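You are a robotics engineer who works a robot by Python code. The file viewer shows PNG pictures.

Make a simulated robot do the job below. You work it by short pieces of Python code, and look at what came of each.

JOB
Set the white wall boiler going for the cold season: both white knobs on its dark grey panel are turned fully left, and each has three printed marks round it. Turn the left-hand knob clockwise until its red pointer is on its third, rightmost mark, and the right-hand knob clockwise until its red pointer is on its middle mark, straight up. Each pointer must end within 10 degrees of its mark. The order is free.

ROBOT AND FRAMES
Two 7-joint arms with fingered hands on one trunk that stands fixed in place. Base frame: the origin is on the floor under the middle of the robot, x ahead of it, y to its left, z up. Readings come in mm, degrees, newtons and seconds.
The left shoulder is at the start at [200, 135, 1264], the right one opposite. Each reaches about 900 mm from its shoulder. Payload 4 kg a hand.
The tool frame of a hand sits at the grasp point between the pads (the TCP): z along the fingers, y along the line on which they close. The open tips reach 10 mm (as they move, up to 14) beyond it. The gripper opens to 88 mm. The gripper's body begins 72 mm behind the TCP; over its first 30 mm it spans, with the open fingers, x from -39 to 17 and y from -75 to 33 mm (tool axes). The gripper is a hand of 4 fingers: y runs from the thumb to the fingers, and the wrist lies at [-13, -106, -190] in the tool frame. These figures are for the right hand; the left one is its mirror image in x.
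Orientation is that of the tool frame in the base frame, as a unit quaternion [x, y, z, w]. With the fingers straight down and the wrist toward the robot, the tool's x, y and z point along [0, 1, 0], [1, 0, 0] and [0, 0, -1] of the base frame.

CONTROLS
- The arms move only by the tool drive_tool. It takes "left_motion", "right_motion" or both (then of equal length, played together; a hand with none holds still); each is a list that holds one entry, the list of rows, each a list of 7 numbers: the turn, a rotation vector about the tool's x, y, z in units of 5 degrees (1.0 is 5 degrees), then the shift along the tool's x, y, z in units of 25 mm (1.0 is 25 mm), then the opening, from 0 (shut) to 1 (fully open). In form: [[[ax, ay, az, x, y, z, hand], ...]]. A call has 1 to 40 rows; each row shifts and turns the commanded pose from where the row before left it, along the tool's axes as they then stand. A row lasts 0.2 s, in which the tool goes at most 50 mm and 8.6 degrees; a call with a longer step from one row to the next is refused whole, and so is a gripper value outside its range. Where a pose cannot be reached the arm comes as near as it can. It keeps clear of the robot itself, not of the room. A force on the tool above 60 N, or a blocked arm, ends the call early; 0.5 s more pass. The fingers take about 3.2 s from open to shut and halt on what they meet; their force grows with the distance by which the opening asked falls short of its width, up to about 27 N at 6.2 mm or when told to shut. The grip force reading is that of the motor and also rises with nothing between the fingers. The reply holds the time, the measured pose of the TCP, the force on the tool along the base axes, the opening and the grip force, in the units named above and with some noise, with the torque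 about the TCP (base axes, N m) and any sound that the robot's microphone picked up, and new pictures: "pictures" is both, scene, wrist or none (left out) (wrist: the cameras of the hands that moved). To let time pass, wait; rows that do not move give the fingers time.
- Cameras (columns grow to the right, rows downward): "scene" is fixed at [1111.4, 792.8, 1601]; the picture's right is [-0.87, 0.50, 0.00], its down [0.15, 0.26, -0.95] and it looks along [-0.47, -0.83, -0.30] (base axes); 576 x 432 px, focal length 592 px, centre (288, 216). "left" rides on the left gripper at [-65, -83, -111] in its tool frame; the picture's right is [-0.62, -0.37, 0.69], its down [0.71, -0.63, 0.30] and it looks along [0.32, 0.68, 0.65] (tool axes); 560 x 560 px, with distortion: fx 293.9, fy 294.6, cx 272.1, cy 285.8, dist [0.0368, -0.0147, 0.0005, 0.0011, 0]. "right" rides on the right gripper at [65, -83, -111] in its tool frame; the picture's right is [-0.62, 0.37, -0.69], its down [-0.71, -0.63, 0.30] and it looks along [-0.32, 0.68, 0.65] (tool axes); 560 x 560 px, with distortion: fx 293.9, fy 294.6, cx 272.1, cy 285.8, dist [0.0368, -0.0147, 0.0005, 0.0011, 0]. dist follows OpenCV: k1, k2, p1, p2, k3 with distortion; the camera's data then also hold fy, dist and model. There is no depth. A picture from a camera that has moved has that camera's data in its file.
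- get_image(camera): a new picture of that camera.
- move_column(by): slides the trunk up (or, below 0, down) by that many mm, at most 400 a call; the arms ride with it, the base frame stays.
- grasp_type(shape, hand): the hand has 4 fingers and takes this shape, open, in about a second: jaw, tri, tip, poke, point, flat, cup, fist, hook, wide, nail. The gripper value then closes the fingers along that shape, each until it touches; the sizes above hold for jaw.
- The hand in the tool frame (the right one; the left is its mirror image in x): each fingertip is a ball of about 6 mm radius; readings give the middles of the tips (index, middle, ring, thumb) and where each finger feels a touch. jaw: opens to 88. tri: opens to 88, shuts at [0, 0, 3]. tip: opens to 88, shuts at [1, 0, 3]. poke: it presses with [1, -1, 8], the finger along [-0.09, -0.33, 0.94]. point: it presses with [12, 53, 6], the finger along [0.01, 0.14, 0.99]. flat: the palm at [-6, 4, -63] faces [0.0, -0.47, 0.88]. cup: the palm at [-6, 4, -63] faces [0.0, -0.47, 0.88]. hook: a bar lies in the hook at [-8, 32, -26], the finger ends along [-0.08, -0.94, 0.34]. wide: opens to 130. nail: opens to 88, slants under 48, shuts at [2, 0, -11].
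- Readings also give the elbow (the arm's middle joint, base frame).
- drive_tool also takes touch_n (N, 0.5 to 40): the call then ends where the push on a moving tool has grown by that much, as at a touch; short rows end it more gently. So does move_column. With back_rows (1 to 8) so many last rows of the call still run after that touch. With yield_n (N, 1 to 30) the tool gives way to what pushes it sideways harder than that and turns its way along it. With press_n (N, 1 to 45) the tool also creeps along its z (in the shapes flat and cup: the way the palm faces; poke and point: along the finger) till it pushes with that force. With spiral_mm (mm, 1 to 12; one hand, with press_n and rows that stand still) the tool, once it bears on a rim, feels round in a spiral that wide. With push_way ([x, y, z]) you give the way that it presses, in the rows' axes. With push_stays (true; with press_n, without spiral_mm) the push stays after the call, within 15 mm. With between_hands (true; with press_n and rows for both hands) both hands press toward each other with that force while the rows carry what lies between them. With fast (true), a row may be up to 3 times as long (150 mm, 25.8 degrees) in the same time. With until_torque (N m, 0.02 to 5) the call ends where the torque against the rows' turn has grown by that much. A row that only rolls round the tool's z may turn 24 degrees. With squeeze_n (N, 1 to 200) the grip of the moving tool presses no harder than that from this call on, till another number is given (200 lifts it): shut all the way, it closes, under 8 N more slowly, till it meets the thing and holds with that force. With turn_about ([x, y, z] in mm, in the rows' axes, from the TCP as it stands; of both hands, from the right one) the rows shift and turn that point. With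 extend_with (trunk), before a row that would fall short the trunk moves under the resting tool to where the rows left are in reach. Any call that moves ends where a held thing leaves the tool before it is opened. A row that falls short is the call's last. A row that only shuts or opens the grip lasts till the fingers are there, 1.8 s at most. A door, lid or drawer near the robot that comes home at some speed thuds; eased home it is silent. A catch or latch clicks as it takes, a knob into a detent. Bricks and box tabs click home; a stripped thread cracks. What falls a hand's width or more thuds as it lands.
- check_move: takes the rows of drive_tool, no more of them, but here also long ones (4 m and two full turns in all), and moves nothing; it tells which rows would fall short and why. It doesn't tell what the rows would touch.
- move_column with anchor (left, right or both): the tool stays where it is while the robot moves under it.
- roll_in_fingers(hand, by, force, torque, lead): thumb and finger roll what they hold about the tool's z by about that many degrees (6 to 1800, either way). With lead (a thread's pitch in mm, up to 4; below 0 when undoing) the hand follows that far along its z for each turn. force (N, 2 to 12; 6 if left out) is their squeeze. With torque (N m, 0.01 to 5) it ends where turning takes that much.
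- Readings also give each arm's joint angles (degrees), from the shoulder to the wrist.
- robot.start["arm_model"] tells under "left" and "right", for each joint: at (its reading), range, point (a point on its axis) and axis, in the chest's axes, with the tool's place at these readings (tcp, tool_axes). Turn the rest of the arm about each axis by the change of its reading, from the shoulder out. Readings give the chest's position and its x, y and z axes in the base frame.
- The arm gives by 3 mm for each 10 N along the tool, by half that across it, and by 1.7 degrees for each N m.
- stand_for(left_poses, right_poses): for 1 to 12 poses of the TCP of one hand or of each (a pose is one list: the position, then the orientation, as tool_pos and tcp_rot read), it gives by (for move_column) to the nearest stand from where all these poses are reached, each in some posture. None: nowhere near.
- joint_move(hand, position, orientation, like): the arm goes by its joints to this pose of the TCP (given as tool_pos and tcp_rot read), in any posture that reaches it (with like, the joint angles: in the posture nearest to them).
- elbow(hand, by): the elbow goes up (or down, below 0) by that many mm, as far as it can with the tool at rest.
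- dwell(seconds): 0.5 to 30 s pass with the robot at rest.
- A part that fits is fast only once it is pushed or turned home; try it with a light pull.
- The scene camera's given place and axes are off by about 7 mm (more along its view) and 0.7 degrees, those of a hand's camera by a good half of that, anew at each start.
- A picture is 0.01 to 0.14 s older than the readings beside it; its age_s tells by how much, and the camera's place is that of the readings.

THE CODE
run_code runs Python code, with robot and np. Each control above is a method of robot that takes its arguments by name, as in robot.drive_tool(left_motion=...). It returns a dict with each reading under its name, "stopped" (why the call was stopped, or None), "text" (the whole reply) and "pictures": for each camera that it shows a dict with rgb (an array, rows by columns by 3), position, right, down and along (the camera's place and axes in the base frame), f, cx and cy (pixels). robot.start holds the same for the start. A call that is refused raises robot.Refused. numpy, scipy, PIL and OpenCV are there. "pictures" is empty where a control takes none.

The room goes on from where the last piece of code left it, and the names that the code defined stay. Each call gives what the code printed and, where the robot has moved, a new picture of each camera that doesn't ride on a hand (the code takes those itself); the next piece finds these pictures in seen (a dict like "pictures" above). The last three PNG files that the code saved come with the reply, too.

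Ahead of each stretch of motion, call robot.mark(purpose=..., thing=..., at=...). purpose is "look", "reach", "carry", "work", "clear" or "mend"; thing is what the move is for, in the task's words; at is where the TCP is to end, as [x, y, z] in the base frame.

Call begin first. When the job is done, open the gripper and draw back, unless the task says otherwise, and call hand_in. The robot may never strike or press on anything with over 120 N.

Request:
begin()

```text
The code runs in /workdir/runs/start0.
time: 0.0
left_tool_pos: [445.4, 270.6, 1391.9]
left_tcp_rot: [0.707, 0.707, 0.0, 0.001]
left_contact_force: [-0.2, 0.2, -0.1]
left_wrist_torque: [-0.03, 0.01, 0.01]
left_opening: 87.5
left_grip_force: 0.0
left_shape: jaw
left_fingertips: [[-5.3, 48.6, 1.7], [9.3, 50.5, 3.5], [22.4, 49.7, -0.6], [0.3, -50.4, 1.2]]
left_joint angles: [-3.7, -31.6, -29.6, 125.8, 0.9, 48.5, -27.0]
left_elbow: [41.2, 163.2, 1588.5]
right_tool_pos: [515.2, -144.7, 1419.5]
right_tcp_rot: [0.707, 0.707, 0.0, 0.0]
right_contact_force: [-0.3, 0.6, -0.1]
right_wrist_torque: [0.02, 0.0, 0.0]
right_opening: 87.7
right_grip_force: 0.0
right_shape: jaw
right_fingertips: [[5.2, 49.5, 1.6], [-8.6, 49.8, 2.6], [-23.2, 50.4, -1.1], [0.0, -50.3, 0.2]]
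right_joint angles: [4.7, -23.9, -0.9, 120.3, 4.2, 46.8, -7.6]
right_elbow: [88.7, -123.8, 1607.5]
trunk travel left (down, up): [-719.0, 51.0]
chest position: [200.5, 0.8, 1264.2]
chest axes: [[1.0, 0.0, -0.0008], [0.0, 1.0, -0.0001], [0.0008, 0.0001, 1.0]]
at 0 s; pictures: scene
```

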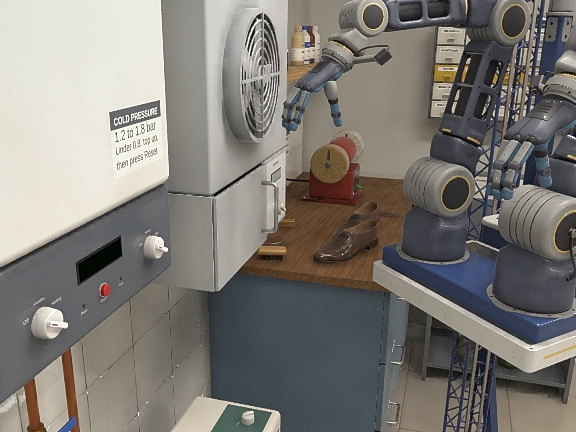

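```python
import numpy as np, cv2
from PIL import Image
print(robot.start.keys())
print(robot.start['arm_model'])
P={}
for c in ['scene','left','right']:
    r=robot.get_image(camera=c)
    p=r['pictures'][c]; P[c]=p
    print(c,{k:v for k,v in p.items() if k!='rgb'})
    im=Image.fromarray(p['rgb']); im=im.resize((im.width*2,im.height*2),Image.LANCZOS); im.save(f'{c}.png')
```

```text
dict_keys(['stopped', 'text', 'time', 'left_tool_pos', 'left_tcp_rot', 'left_contact_force', 'left_wrist_torque', 'left_opening', 'left_grip_force', 'left_shape', 'left_fingertips', 'left_joint angles', 'left_elbow', 'right_tool_pos', 'right_tcp_rot', 'right_contact_force', 'right_wrist_torque', 'right_opening', 'right_grip_force', 'right_shape', 'right_fingertips', 'right_joint angles', 'right_elbow', 'trunk travel left (down, up)', 'chest position', 'chest axes', 'pictures', 'arm_model'])
{'left': {'at': [-3.74, -31.62, -29.55, 125.76, 0.9, 48.51, -27.02], 'range': [[-124.0, 124.0], [-84.0, 118.0], [-147.0, 147.0], [2.0, 147.0], [-164.0, 164.0], [-115.0, 115.0], [-172.0, 172.0]], 'point': [[-0.9, 134.9, -149.6], [-1.0, 134.9, 0.4], [-57.6, 138.6, 92.5], [-161.2, 163.6, 324.1], [-65.0, 209.0, 346.6], [137.5, 283.0, 319.0], [179.7, 283.0, 263.2]], 'axis': [[-0.0008, -0.0001, 1.0], [0.0652, 0.9979, 0.0001], [0.5238, -0.0341, -0.8512], [-0.3623, 0.8954, -0.2588], [-0.9317, -0.3403, 0.1268], [-0.3626, 0.8908, -0.2737], [-0.6025, 0.0, 0.7981]], 'slides': [False, False, False, False, False, False, False], 'tcp': [243.6, 270.4, 129.3], 'tool_axes': [[0.0, 1.0, 0.0], [1.0, 0.0, 0.0008], [0.0008, 0.0, -1.0]]}, 'right': {'at': [4.75, -23.88, -0.93, 120.34, 4.21, 46.76, -7.6], 'range': [[-124.0, 124.0], [-84.0, 118.0], [-147.0, 147.0], [2.0, 147.0], [-164.0, 164.0], [-115.0, 115.0], [-172.0, 172.0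]], 'point': [[-0.9, -135.1, -149.6], [-1.0, -135.1, 0.4], [-44.7, -131.5, 99.3], [-113.0, -126.5, 344.9], [-7.7, -137.0, 370.2], [207.2, -157.9, 345.9], [249.4, -157.9, 290.1]], 'axis': [[0.0008, 0.0001, -1.0], [0.0828, 0.9966, 0.0002], [-0.4041, 0.0334, 0.9141], [0.0976, 0.9952, 0.0068], [0.9891, -0.0963, -0.1117], [0.1055, 0.9912, 0.0798], [0.6025, 0.0001, -0.7981]], 'slides': [False, False, False, False, False, False, False], 'tcp': [313.3, -145.3, 156.2], 'tool_axes': [[-0.0001, 1.0, 0.0001], [1.0, 0.0001, 0.0008], [0.0008, 0.0001, -1.0]]}}
scene {'position': array([1111.4,  792.8, 1601. ]), 'right': array([-0.867 ,  0.4982,  0.    ]), 'down': array([ 0.1503,  0.2616, -0.9534]), 'along': array([-0.475 , -0.8266, -0.3017]), 'f': 591.8, 'cx': 288.0, 'cy': 216.0, 'age_s': 0.096}
left {'position': array([ 360.8,  205.7, 1501.3]), 'right': array([-0.3703, -0.6199, -0.6918]), 'down': array([-0.6303,  0.7147, -0.3032]), 'along': array([ 0.6824,  0.3238, -0.6554]), 'f': 293.9, 'cx': 272.1, 'cy': 285.8, 'fy': 294.6, 'dist': array([ 0.0368, -0.0147,  0.0005,  0.0011,  0.    ]), 'model': 'radial', 'age_s': 0.111}
right {'position': array([ 432.3,  -77.8, 1531.1]), 'right': array([ 0.3697, -0.6198,  0.6922]), 'down': array([-0.6292, -0.7152, -0.3042]), 'along': array([ 0.6836, -0.3231, -0.6544]), 'f': 293.9, 'cx': 272.1, 'cy': 285.8, 'fy': 294.6, 'dist': array([ 0.0368, -0.0147,  0.0005,  0.0011,  0.    ]), 'model': 'radial', 'age_s': 0.091}
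at 0 s; pictures: scene.png, left.png, right.png
```

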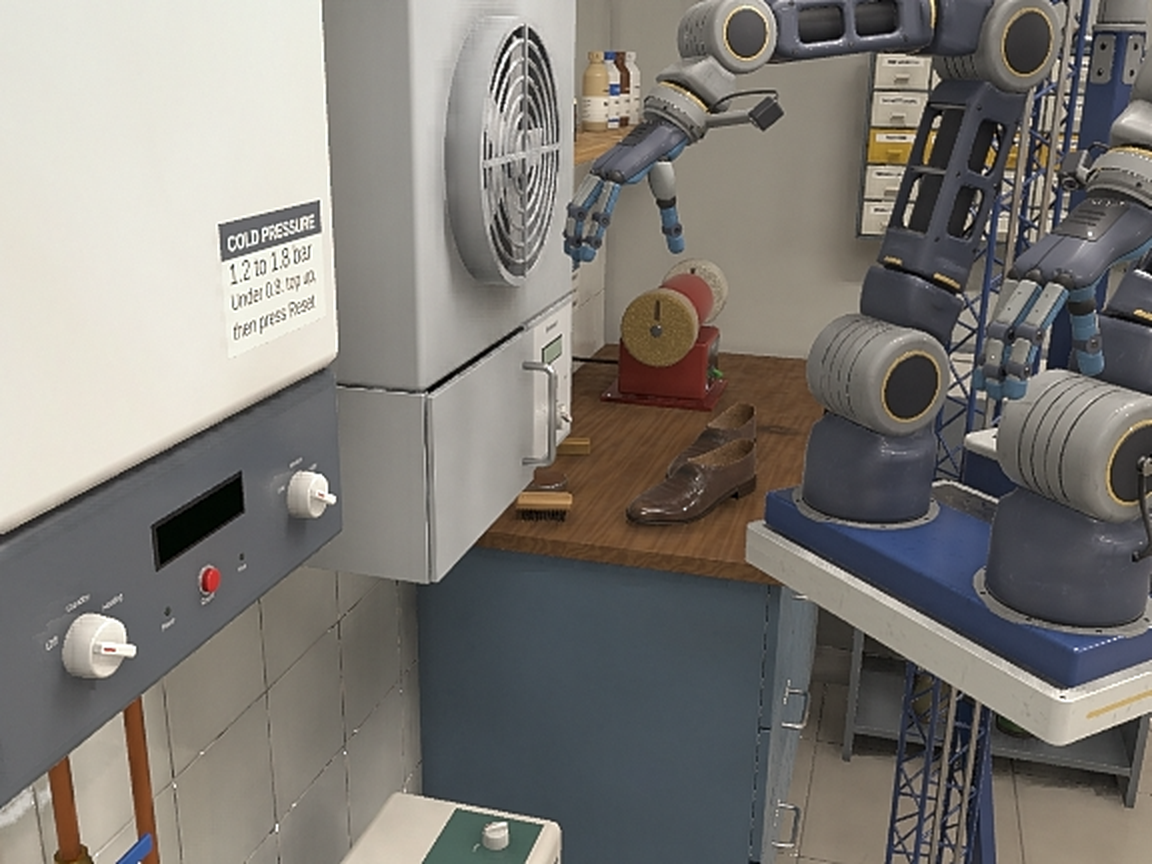

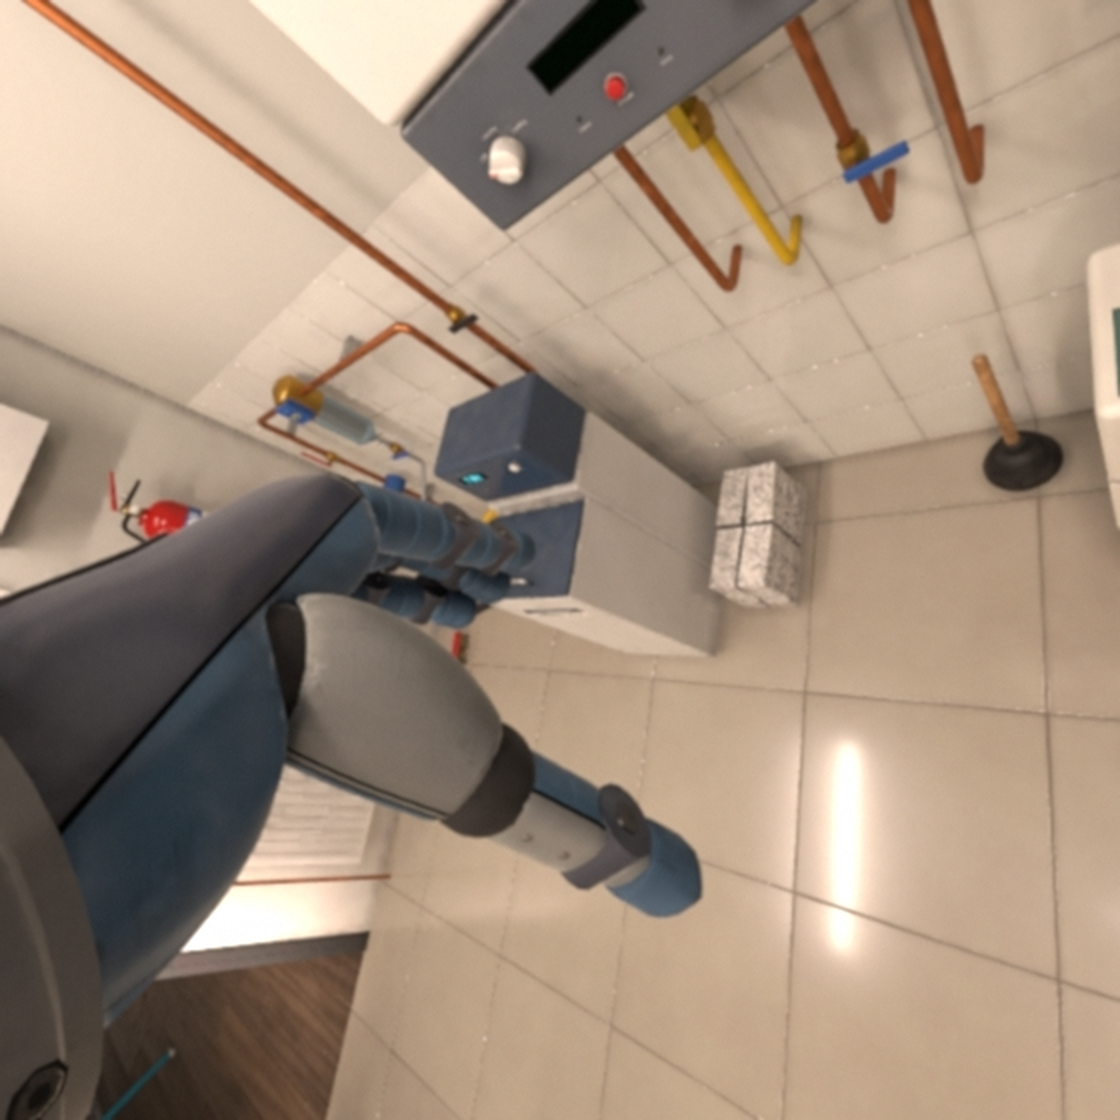

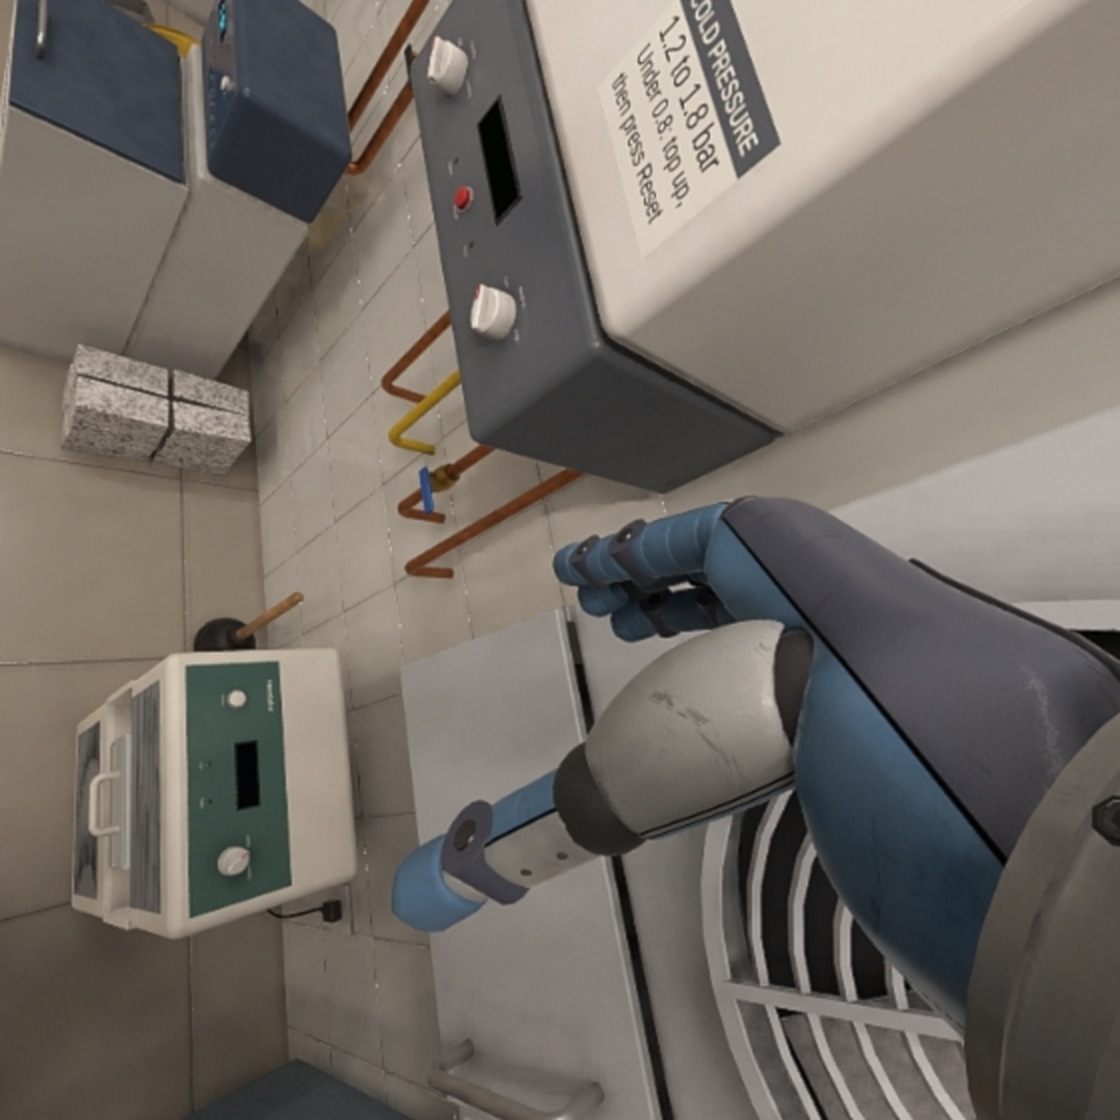

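```python
def crop(p,cx,cy,h,s,name=None,grid=True):
    rgb=p['rgb'] if isinstance(p,dict) else p
    x0=int(cx-h);y0=int(cy-h)
    im=Image.fromarray(rgb).crop((x0,y0,x0+2*h,y0+2*h)).resize((2*h*s,2*h*s),Image.BICUBIC)
    a=np.array(im)
    if grid:
        for x in range(x0,x0+2*h):
            if x%10==0:
                X=int((x-x0+0.5)*s); cv2.line(a,(X,0),(X,8),(255,255,0),1); cv2.putText(a,str(x),(X-10,20),0,0.35,(255,255,0),1)
        for y in range(y0,y0+2*h):
            if y%10==0:
                Y=int((y-y0+0.5)*s); cv2.line(a,(0,Y),(8,Y),(255,255,0),1); cv2.putText(a,str(y),(10,Y+4),0,0.35,(255,255,0),1)
    if name: Image.fromarray(a).save(name)
    return a
def avg(c,n=8):
    ps=[robot.get_image(camera=c)['pictures'][c] for _ in range(n)]
    p=dict(ps[-1]); p['rgb']=np.mean([q['rgb'] for q in ps],0).round().astype(np.uint8)
    for k in ['position','right','down','along']: p[k]=np.mean([q[k] for q in ps],0)
    return p
P0={c:avg(c,4) for c in ['scene','left','right']}
a=np.hstack([crop(P0['scene'],48,320,30,10),crop(P0['scene'],153,246,30,10)]);Image.fromarray(a).save('a.png')
a=np.hstack([crop(P0['right'],224,33,30,10),crop(P0['right'],248,156,30,10)]);Image.fromarray(a).save('b.png')
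a=np.hstack([crop(P0['left'],253,78,30,10),crop(P0['left'],300,35,30,10)]);Image.fromarray(a).save('c.png')
```

```text
at 0 s; pictures: a.png, b.png, c.png
```

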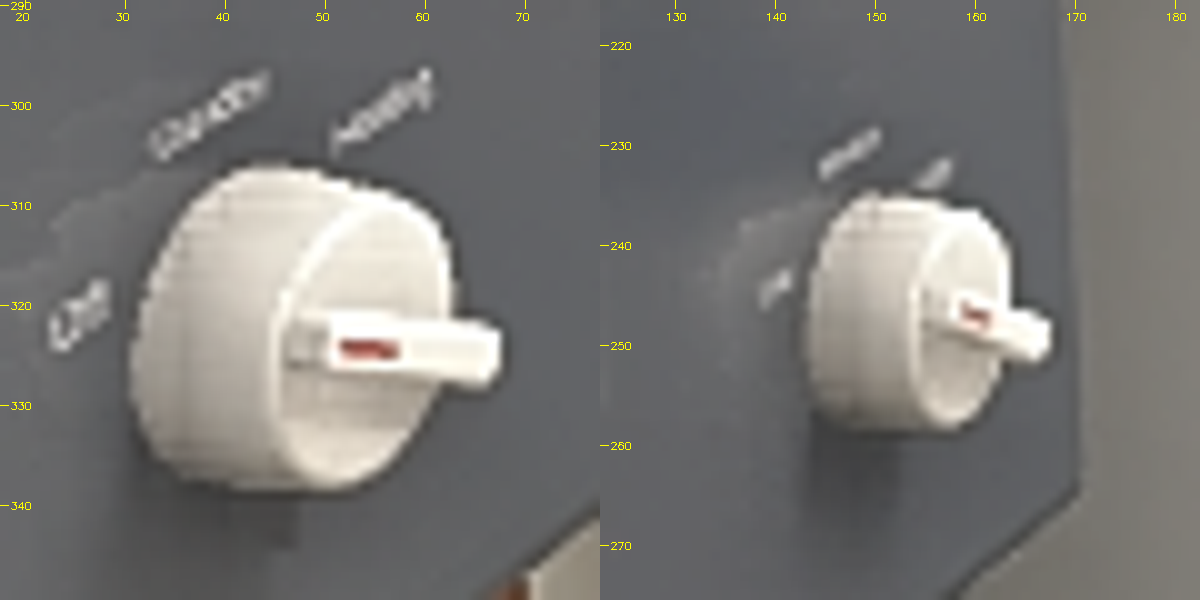

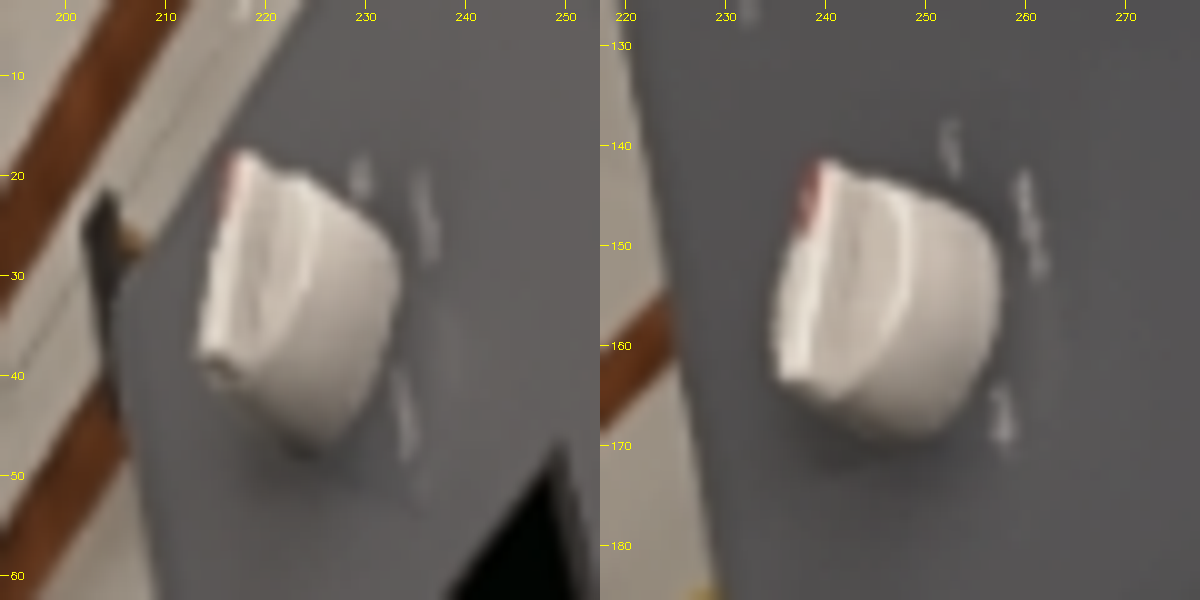

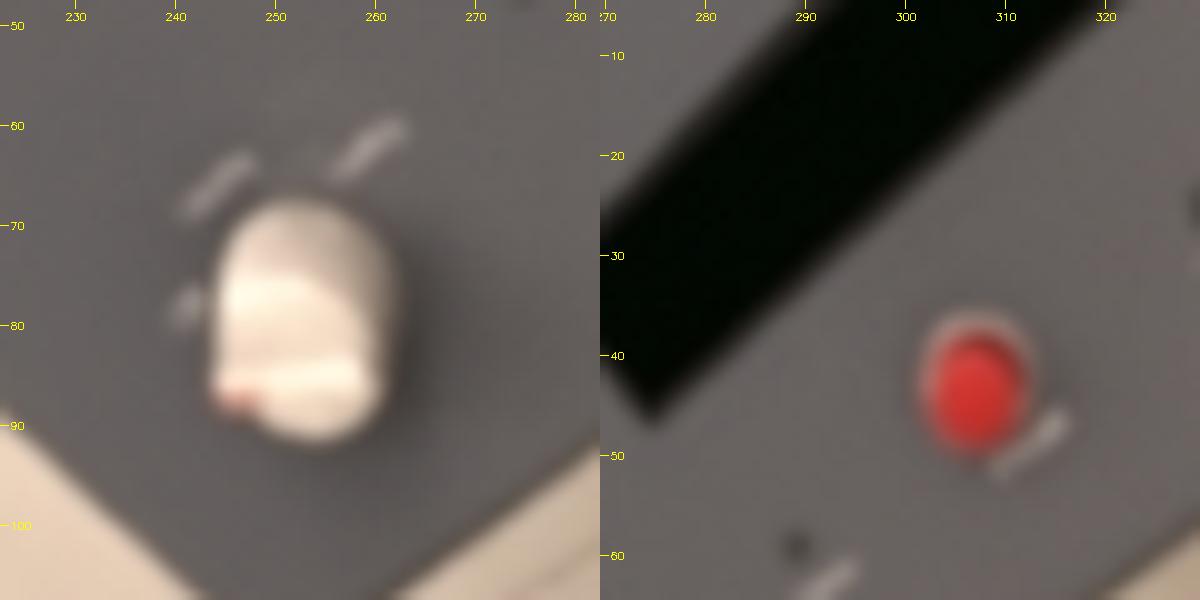

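```python
crop(P0['scene'],100,272,45,12,'a.png');crop(P0['right'],245,88,45,12,'b.png');crop(P0['left'],295,35,45,12,'c.png')
```

```text
at 0 s; pictures: a.png, b.png, c.png
```

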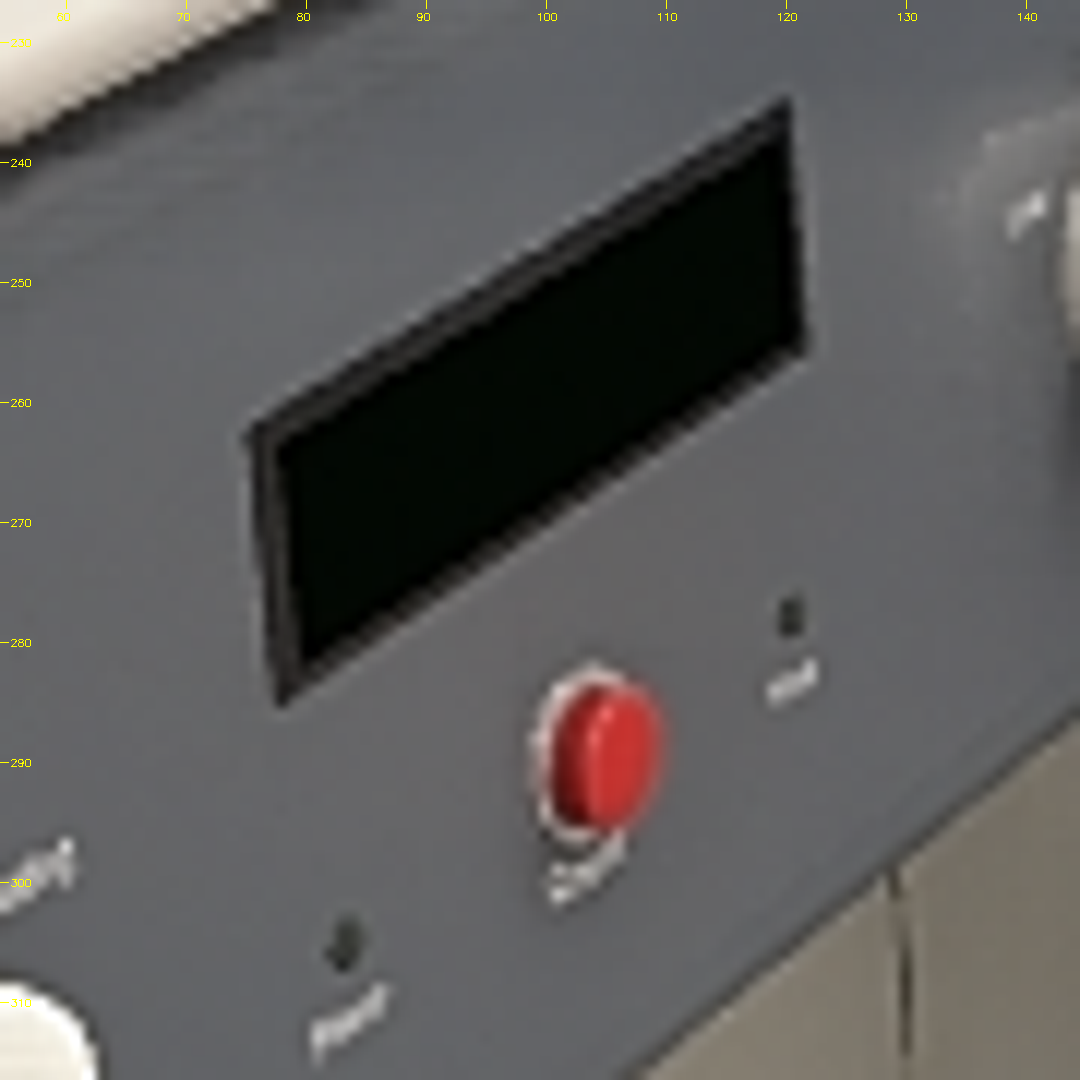

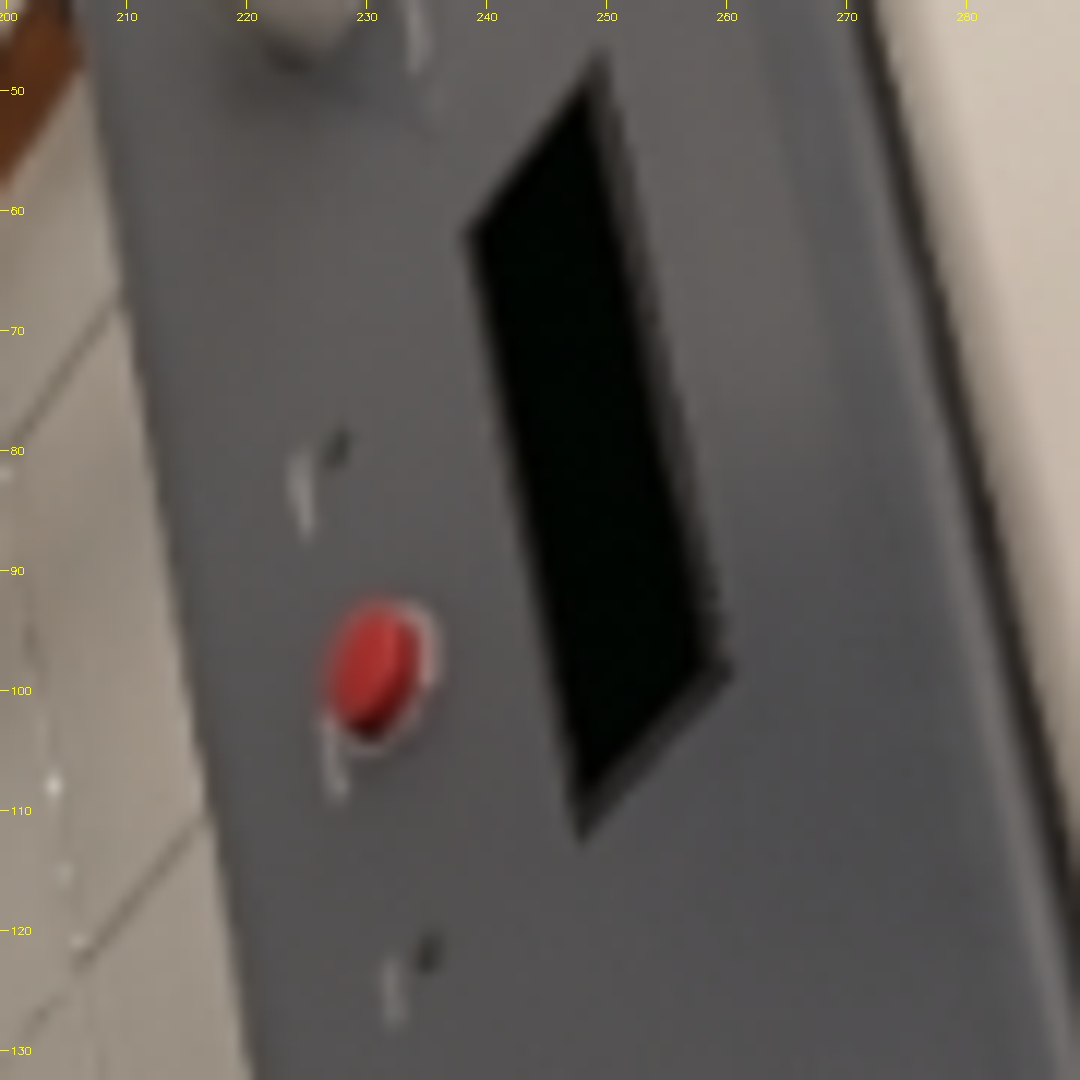

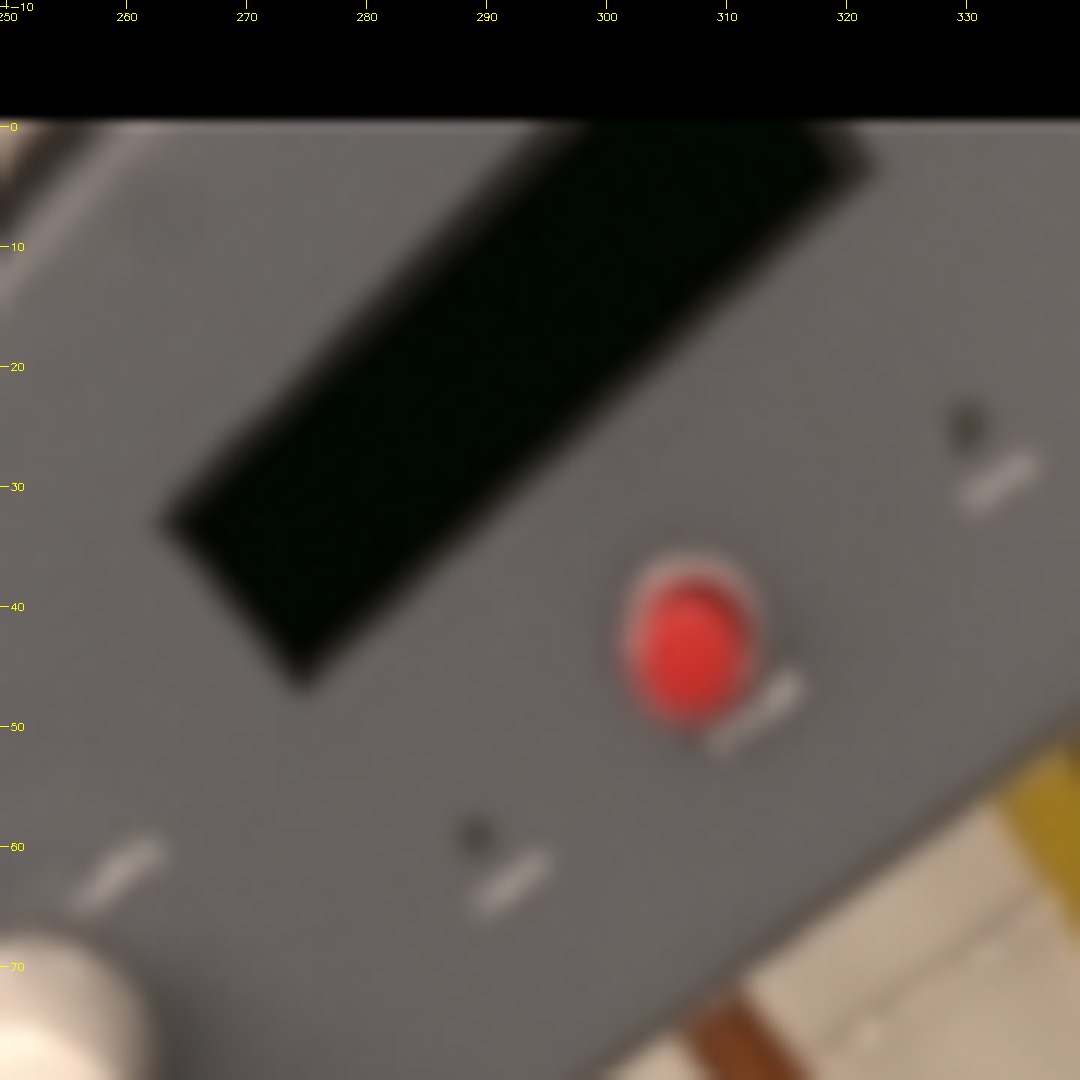

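```python
from scipy.spatial.transform import Rotation as Rot
from scipy.optimize import least_squares
np.set_printoptions(precision=3,suppress=True,linewidth=150)
def KD(p):
    K=np.array([[p['f'],0,p['cx']],[0,p.get('fy',p['f']),p['cy']],[0,0,1.]]); D=np.array(p.get('dist',np.zeros(5)),float); return K,D
def Rc(p): return np.stack([p['right'],p['down'],p['along']],1)
def ray(p,uv):
    K,D=KD(p); n=cv2.undistortPoints(np.array([[uv]],float),K,D)[0,0]
    d=Rc(p)@np.array([n[0],n[1],1]); return np.array(p['position'],float),d/np.linalg.norm(d)
def proj(p,X):
    K,D=KD(p); X=np.atleast_2d(X); Xc=(X-p['position'])@Rc(p)
    x=Xc[:,0]/Xc[:,2];y=Xc[:,1]/Xc[:,2];r2=x*x+y*y
    k=1+D[0]*r2+D[1]*r2**2+D[4]*r2**3
    xd=x*k+2*D[2]*x*y+D[3]*(r2+2*x*x); yd=y*k+D[2]*(r2+2*y*y)+2*D[3]*x*y
    return np.stack([K[0,0]*xd+K[0,2],K[1,1]*yd+K[1,2]],1)
def tri(obs):
    A=np.zeros((3,3));b=np.zeros(3);rs=[]
    for p,uv in obs:
        o,d=ray(p,uv);M=np.eye(3)-np.outer(d,d);A+=M;b+=M@o;rs.append((o,M))
    X=np.linalg.solve(A,b); return X,[float(np.linalg.norm(M@(X-o)).round(1)) for o,M in rs]
F={
'dTL':dict(scene=(75.2,262.2),right=(249.6,46.5),left=(262.5,33)),
'dBL':dict(scene=(77.8,285.6),right=(237.8,62),left=(274.7,47.8)),
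'dTR':dict(scene=(120.4,234.2),right=(260.5,98.5)),
'dBR':dict(scene=(122,256),right=(247.8,113),left=(323,3.5)),
'led1':dict(scene=(83.2,305.2),right=(227.5,79.8),left=(289.2,59.2)),
'led2':dict(scene=(120.4,277.8),right=(235.1,121.9),left=(330.1,25)),
'btn':dict(scene=(106.3,289.5),right=(229.5,97.8),left=(306.8,45)),
'Lred':dict(scene=(54.5,324.4),right=(216,21),left=(246.3,87.5)),
'Loff':dict(scene=(25.5,321),right=(229.5,20.5),left=(241.2,78.3)),
'Lstby':dict(scene=(38.5,301),right=(236,24.2),left=(244.3,66)),
'Lheat':dict(scene=(55.8,300.7),right=(233.8,44),left=(259.4,62.4)),
'Lbar':dict(scene=(59,324.7),right=(215.3,28),left=(251.5,86.8)),
'Rred':dict(scene=(160,247),right=(238.3,145.5)),
'Rbar':dict(scene=(162.5,248),right=(237.7,152.3)),
'R1':dict(scene=(139.9,244.3),right=(252.6,140.3)),
'R2':dict(scene=(147.4,230.8),right=(260.5,148)),
'R3':dict(scene=(155.8,233),right=(257.6,167.3)),
}
X0={}
for k,v in F.items():
    X,e=tri([(P0[c],uv) for c,uv in v.items()]);X0[k]=X
    s=''
    if 'left' in v: s=tri([(P0[c],v[c]) for c in ['left','right']])
    print(k,X,e,s)
```

```text
dTL [ 996.542   66.484 1311.338] [11.9, 5.8, 7.5] (array([1007.493,   69.092, 1301.652]), [0.8, 0.8])
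dBL [ 996.396   66.316 1280.143] [11.2, 5.6, 7.1] (array([1006.747,   68.977, 1270.443]), [1.1, 1.1])
dTR [ 918.462  -12.482 1315.448] [8.2, 8.2] 
dBR [ 920.91    -8.417 1280.702] [10.6, 5.4, 7.0] (array([ 931.086,   -7.463, 1270.683]), [1.2, 1.2])
led1 [ 991.111   60.565 1248.983] [11.5, 5.7, 7.2] (array([1000.705,   63.348, 1238.875]), [1.2, 1.2])
led2 [ 926.437   -2.965 1249.744] [11.2, 5.6, 7.2] (array([ 935.856,   -1.534, 1239.225]), [1.3, 1.3])
btn [ 954.817   32.975 1251.745] [11.6, 5.7, 7.7] (array([ 966.115,   35.175, 1240.476]), [1.2, 1.2])
Lred [1037.327  141.855 1270.794] [11.5, 6.3, 7.1] (array([1048.753,  146.249, 1260.77 ]), [1.7, 1.7])
Loff [1066.113  134.473 1279.099] [11.5, 6.2, 6.9] (array([1076.826,  138.44 , 1269.634]), [1.5, 1.5])
Lstby [1048.603  117.003 1292.021] [11.6, 6.0, 6.9] (array([1058.434,  120.534, 1282.902]), [1.2, 1.2])
Lheat [1027.608   95.885 1278.578] [11.6, 6.1, 7.0] (array([1037.579,   99.169, 1269.033]), [1.3, 1.3])
Lbar [1031.587  134.701 1265.342] [11.8, 6.2, 7.3] (array([1042.491,  139.018, 1255.208]), [1.5, 1.5])
Rred [ 852.788  -42.882 1274.964] [7.5, 7.5] 
Rbar [ 847.087  -49.345 1270.366] [7.3, 7.3] 
R1 [ 882.125  -49.213 1282.658] [7.3, 7.3] 
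R2 [ 864.393  -65.807 1296.143] [7.5, 7.5] 
R3 [ 845.79   -83.805 1283.841] [7.7, 7.7]
at 0 s; pictures: none, as the robot has not moved
```

```python
S=robot.start
def pose(r,h): return np.array(r[h+'_tool_pos'],float),Rot.from_quat(r[h+'_tcp_rot']).as_matrix()
def tips(r,h):
    t,R=pose(r,h); return np.array(r[h+'_fingertips'])@R.T+t
def over(p,pts,cx,cy,h,s,col=(0,255,0),rad=None,a=None):
    if a is None: a=crop(p,cx,cy,h,s)
    x0=int(cx-h);y0=int(cy-h)
    for X,uv in zip(np.atleast_2d(pts),proj(p,pts)):
        c=(int((uv[0]-x0+.5)*s),int((uv[1]-y0+.5)*s))
        cv2.circle(a,c,1,col,-1)
        if rad: cv2.circle(a,c,int(rad*p['f']/((X-p['position'])@p['along'])*s),col,1)
    return a
ims=[]
for h in ['right','left']:
    T=tips(S,h);c=proj(P0['scene'],T).mean(0); ims.append(over(P0['scene'],T,c[0]+8,c[1],45,7,rad=6)); print(proj(P0['scene'],T))
Image.fromarray(np.hstack(ims)).save('a.png')
ims=[]
for h in ['left','right']:
    T=tips(S,h);U=proj(P0[h],T); print(U)
    ims.append(np.hstack([over(P0[h],T,U[1][0],U[1][1],40,7,rad=6),over(P0[h],T,U[3][0],U[3][1],40,7,rad=6)]))
Image.fromarray(np.vstack(ims)).save('b.png')
```

```text
[[293.188 133.414]
 [289.285 132.876]
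 [285.109 129.8  ]
 [336.648 127.928]]
[[491.381 193.694]
 [498.881 197.765]
 [507.65  197.039]
 [543.881 185.079]]
[[256.9   273.401]
 [244.345 289.03 ]
 [228.105 302.335]
 [331.8   434.939]]
[[286.172 278.227]
 [298.133 293.941]
 [315.881 307.532]
 [211.657 441.807]]
at 0 s; pictures: a.png, b.png
```

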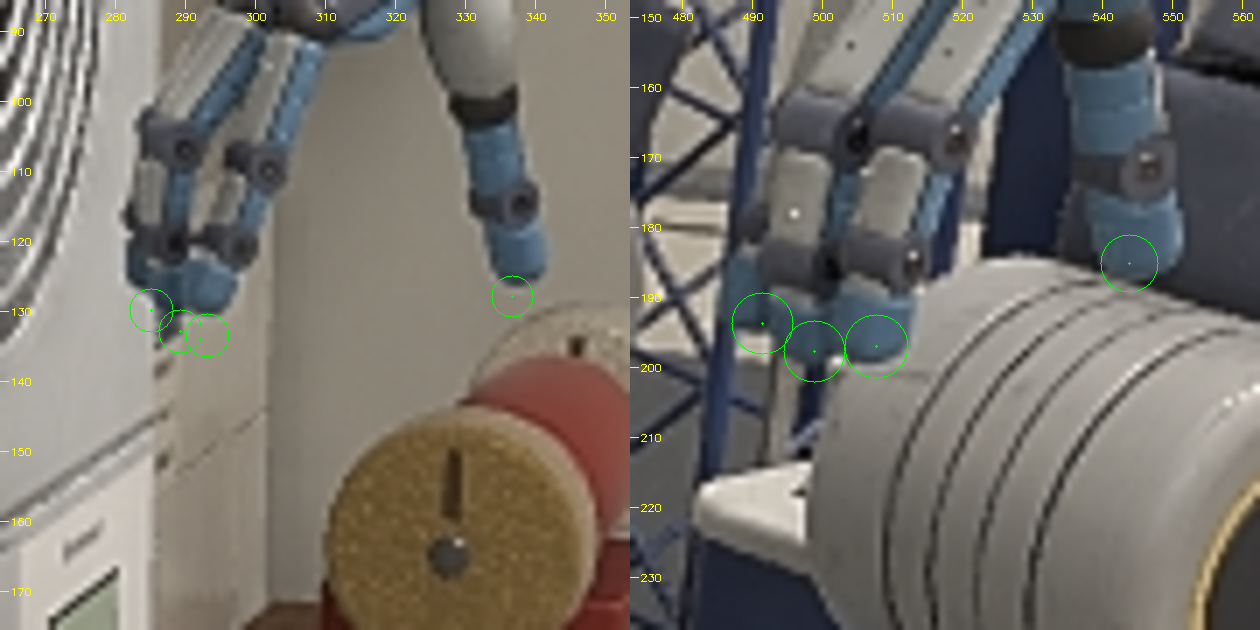

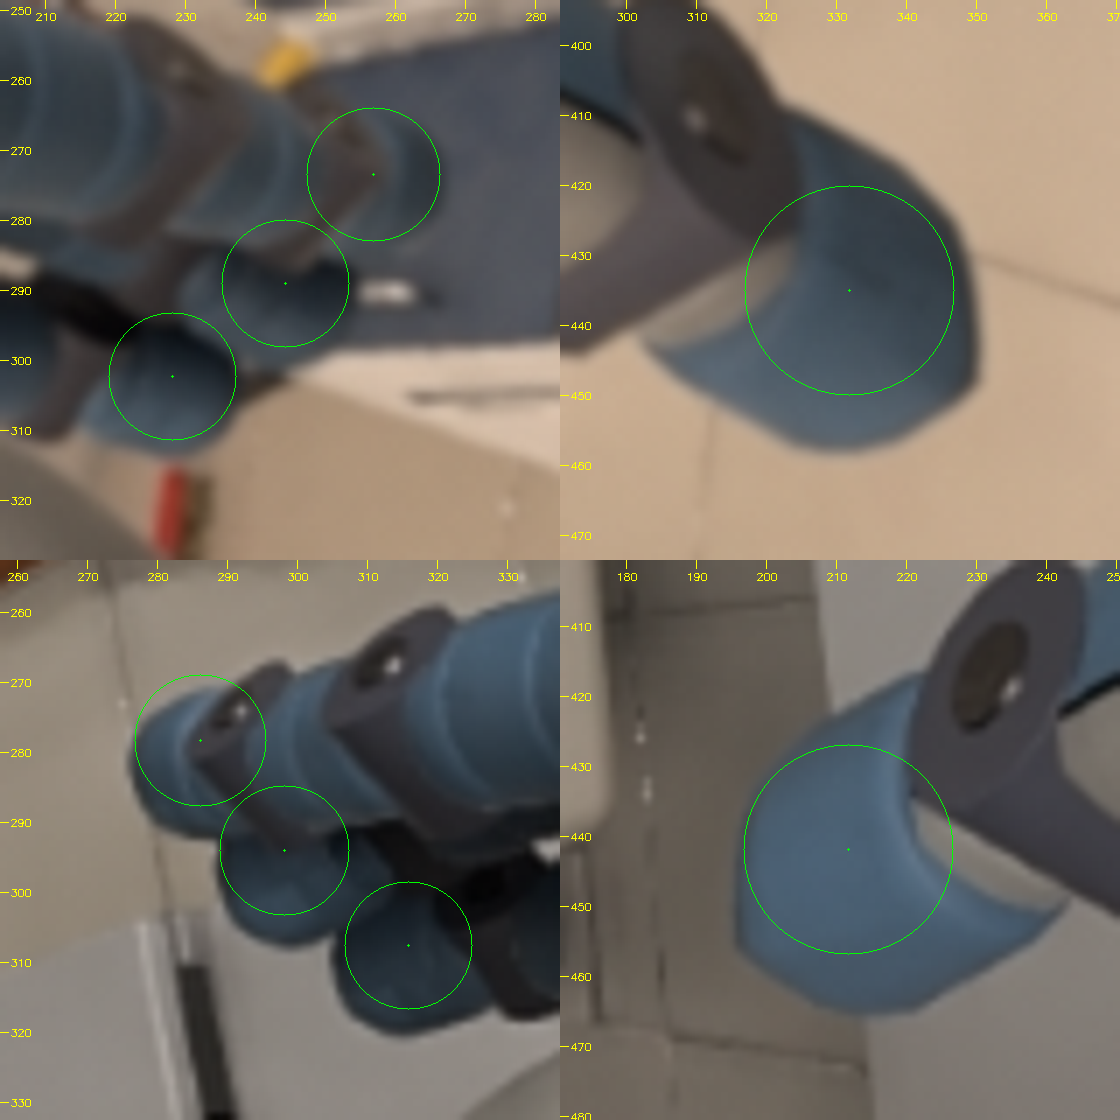

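```python
def corr(p,d):
    # d: camera-frame shift(3, mm) and rotation(3, deg)
    R=Rc(p); u,_,vt=np.linalg.svd(R); R=u@vt
    q=dict(p); q['position']=p['position']+R@d[:3]; R2=R@Rot.from_rotvec(np.radians(d[3:])).as_matrix()
    q['right'],q['down'],q['along']=R2.T; return q
names=list(F); cams=['scene','left','right']
TR=tips(S,'right');TL=tips(S,'left')
known=[('scene',TR[0],(293.5,126.8),1),('scene',TR[3],(338,122.5),1),('scene',TR[2],(285,123.5),1),('scene',TL[2],(507.8,194.7),1),('scene',TL[1],(498.8,195.3),1),('scene',TL[3],(545.5,182.6),1),
('left',TL[0],(257.5,274.5),1.5),('left',TL[1],(244,291),1.5),('left',TL[2],(227.5,303.5),1.5),('left',TL[3],(332,439),2.5),
('right',TR[0],(286,282),1.5),('right',TR[1],(298.8,297.8),1.5),('right',TR[2],(314.8,310.5),1.5),('right',TR[3],(213.5,447),2.5)]
planar=['dTL','dBL','dTR','dBR','led1','led2','Loff','Lstby','Lheat','R1','R2','R3']
def res(x):
    d={c:x[6*i:6*i+6] for i,c in enumerate(cams)}; Q={c:corr(P0[c],d[c]) for c in cams}
    X=dict(zip(names,x[20:].reshape(-1,3))); r=[]
    for c in cams:
        s=(5,0.5) if c=='scene' else (2.3,0.25); r+=list(d[c][:3]/s[0])+list(d[c][3:]/s[1])
    for k,v in F.items():
        for c,uv in v.items(): r+=list((proj(Q[c],X[k])[0]-uv)/0.5)
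    for c,Xk,uv,s in known: r+=list((proj(Q[c],Xk)[0]-uv)/s)
    n=np.array([np.cos(np.radians(x[18])),np.sin(np.radians(x[18])),0])
    for k in planar: r.append((X[k]@n-x[19])/0.7)
    r.append((X['Lbar'][2]-X['Rbar'][2])/0.7); r.append((X['Lstby'][2]-X['R2'][2])/0.7)
    return np.array(r)
x=np.r_[np.zeros(18),-45,660,np.concatenate([X0[k] for k in names])]
sol=least_squares(res,x); x=sol.x; print(2*sol.cost,len(sol.fun)-len(x)); print(x[:18].reshape(3,6),x[18:20])
cov=np.linalg.inv(sol.jac.T@sol.jac); sd=np.sqrt(np.diag(cov)); print(sd[18:26])
X1=dict(zip(names,x[20:].reshape(-1,3))); dcam={c:x[6*i:6*i+6] for i,c in enumerate(cams)}
yaw=x[18]; n=np.array([np.cos(np.radians(yaw)),np.sin(np.radians(yaw)),0]); up=np.array([0,0,1.]); rt=np.cross(n,up); dpl=x[19]
for k in names: print(k,X1[k],np.array([X1[k]@rt,X1[k][2],dpl-X1[k]@n]))
```

```text
23.69228739986203 79
[[ 1.965  3.433  4.91  -0.411  0.011 -1.095]
 [ 0.069 -0.202 -0.076  0.31  -0.007 -0.024]
 [-0.149 -1.681 -1.027  0.225  0.051  0.176]] [-45.223 653.615]
[0.214 2.353 1.894 1.523 1.322 1.877 1.519 1.369]
dTL [ 996.905   68.623 1309.103] [-755.992 1309.103    0.159]
dBL [ 996.78    68.629 1277.875] [-755.907 1277.875    0.251]
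dTR [ 921.351   -6.365 1309.987] [-649.542 1309.987    0.145]
dBR [ 921.708   -6.251 1277.91 ] [-649.876 1277.91    -0.026]
led1 [ 991.529   63.131 1246.757] [-748.308 1246.757    0.048]
led2 [ 927.304   -0.605 1246.982] [-657.825 1246.982    0.041]
btn [ 955.44    35.478 1249.26 ] [-703.212 1249.26     5.837]
Lred [1037.202  144.185 1269.108] [-837.819 1269.108   25.414]
Loff [1065.823  136.846 1277.289] [-852.967 1277.289    0.045]
Lstby [1048.473  119.399 1290.14 ] [-828.362 1290.14    -0.119]
Lheat [1027.582   98.389 1276.618] [-798.734 1276.618   -0.319]
Lbar [1031.587  137.132 1263.839] [-828.865 1263.839   24.363]
Rred [ 856.062  -36.623 1269.03 ] [-581.884 1269.03    24.652]
Rbar [ 850.426  -43.156 1264.118] [-573.282 1264.118   23.985]
R1 [ 884.997  -42.949 1276.749] [-597.968 1276.749   -0.218]
R2 [ 867.579  -59.98  1290.058] [-573.608 1290.058   -0.04 ]
R3 [ 849.127  -78.186 1277.381] [-547.686 1277.381    0.033]
at 0 s; pictures: none, as the robot has not moved
```

```python
Q0={c:corr(P0[c],dcam[c]) for c in cams}
def W(a,z,h): return rt*a+up*z+n*(dpl-h)
KC={'L':(-828.6,1263.7),'R':(-573.4,1263.9)}
def knobpts(k,ang=-60,r0=17,r1=15.5,h1=17,h2=24.5,bl=15,bw=2.7):
    a,z=KC[k];T=np.radians(np.arange(0,360,10))
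    pts=[W(a+r0*np.sin(t),z+r0*np.cos(t),0) for t in T]+[W(a+r1*np.sin(t),z+r1*np.cos(t),h1) for t in T]
    e=np.array([np.sin(np.radians(ang)),np.cos(np.radians(ang))]);f=np.array([e[1],-e[0]])
    for s in np.linspace(-bl,bl,11):
        for w in(-bw,bw):
            v=e*s+f*w;pts.append(W(a+v[0],z+v[1],h2))
    return np.array(pts)
a=np.vstack([np.hstack([over(Q0['scene'],knobpts('L'),48,320,30,10),over(Q0['scene'],knobpts('R'),153,246,30,10)]),
np.hstack([over(Q0['left'],knobpts('L'),253,78,30,10),over(Q0['right'],knobpts('R'),248,156,30,10)])]);Image.fromarray(a).save('a.png')
def rect(p,k,h,half=45,s=6,angs=(-60,0,60)):
    a,z=KC[k];g=(np.arange(2*half*s)+.5)/s-half
    A,Z=np.meshgrid(a+g,z-g);X=A.reshape(-1,1)*rt+Z.reshape(-1,1)*up+n*(dpl-h)
    uv=proj(p,X).reshape(len(g),len(g),2).astype(np.float32)
    im=cv2.remap(p['rgb'],uv[...,0],uv[...,1],cv2.INTER_CUBIC); c=half*s
    for t in np.radians(angs):
        for rr in range(0,half,3): cv2.circle(im,(int(c+rr*s*np.sin(t)),int(c-rr*s*np.cos(t))),1,(0,200,0),-1)
    return im
Image.fromarray(np.vstack([np.hstack([rect(Q0['scene'],k,h) for k in 'LR']) for h in (0,24.7)])).save('b.png')
```

```text
at 0 s; pictures: a.png, b.png
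```

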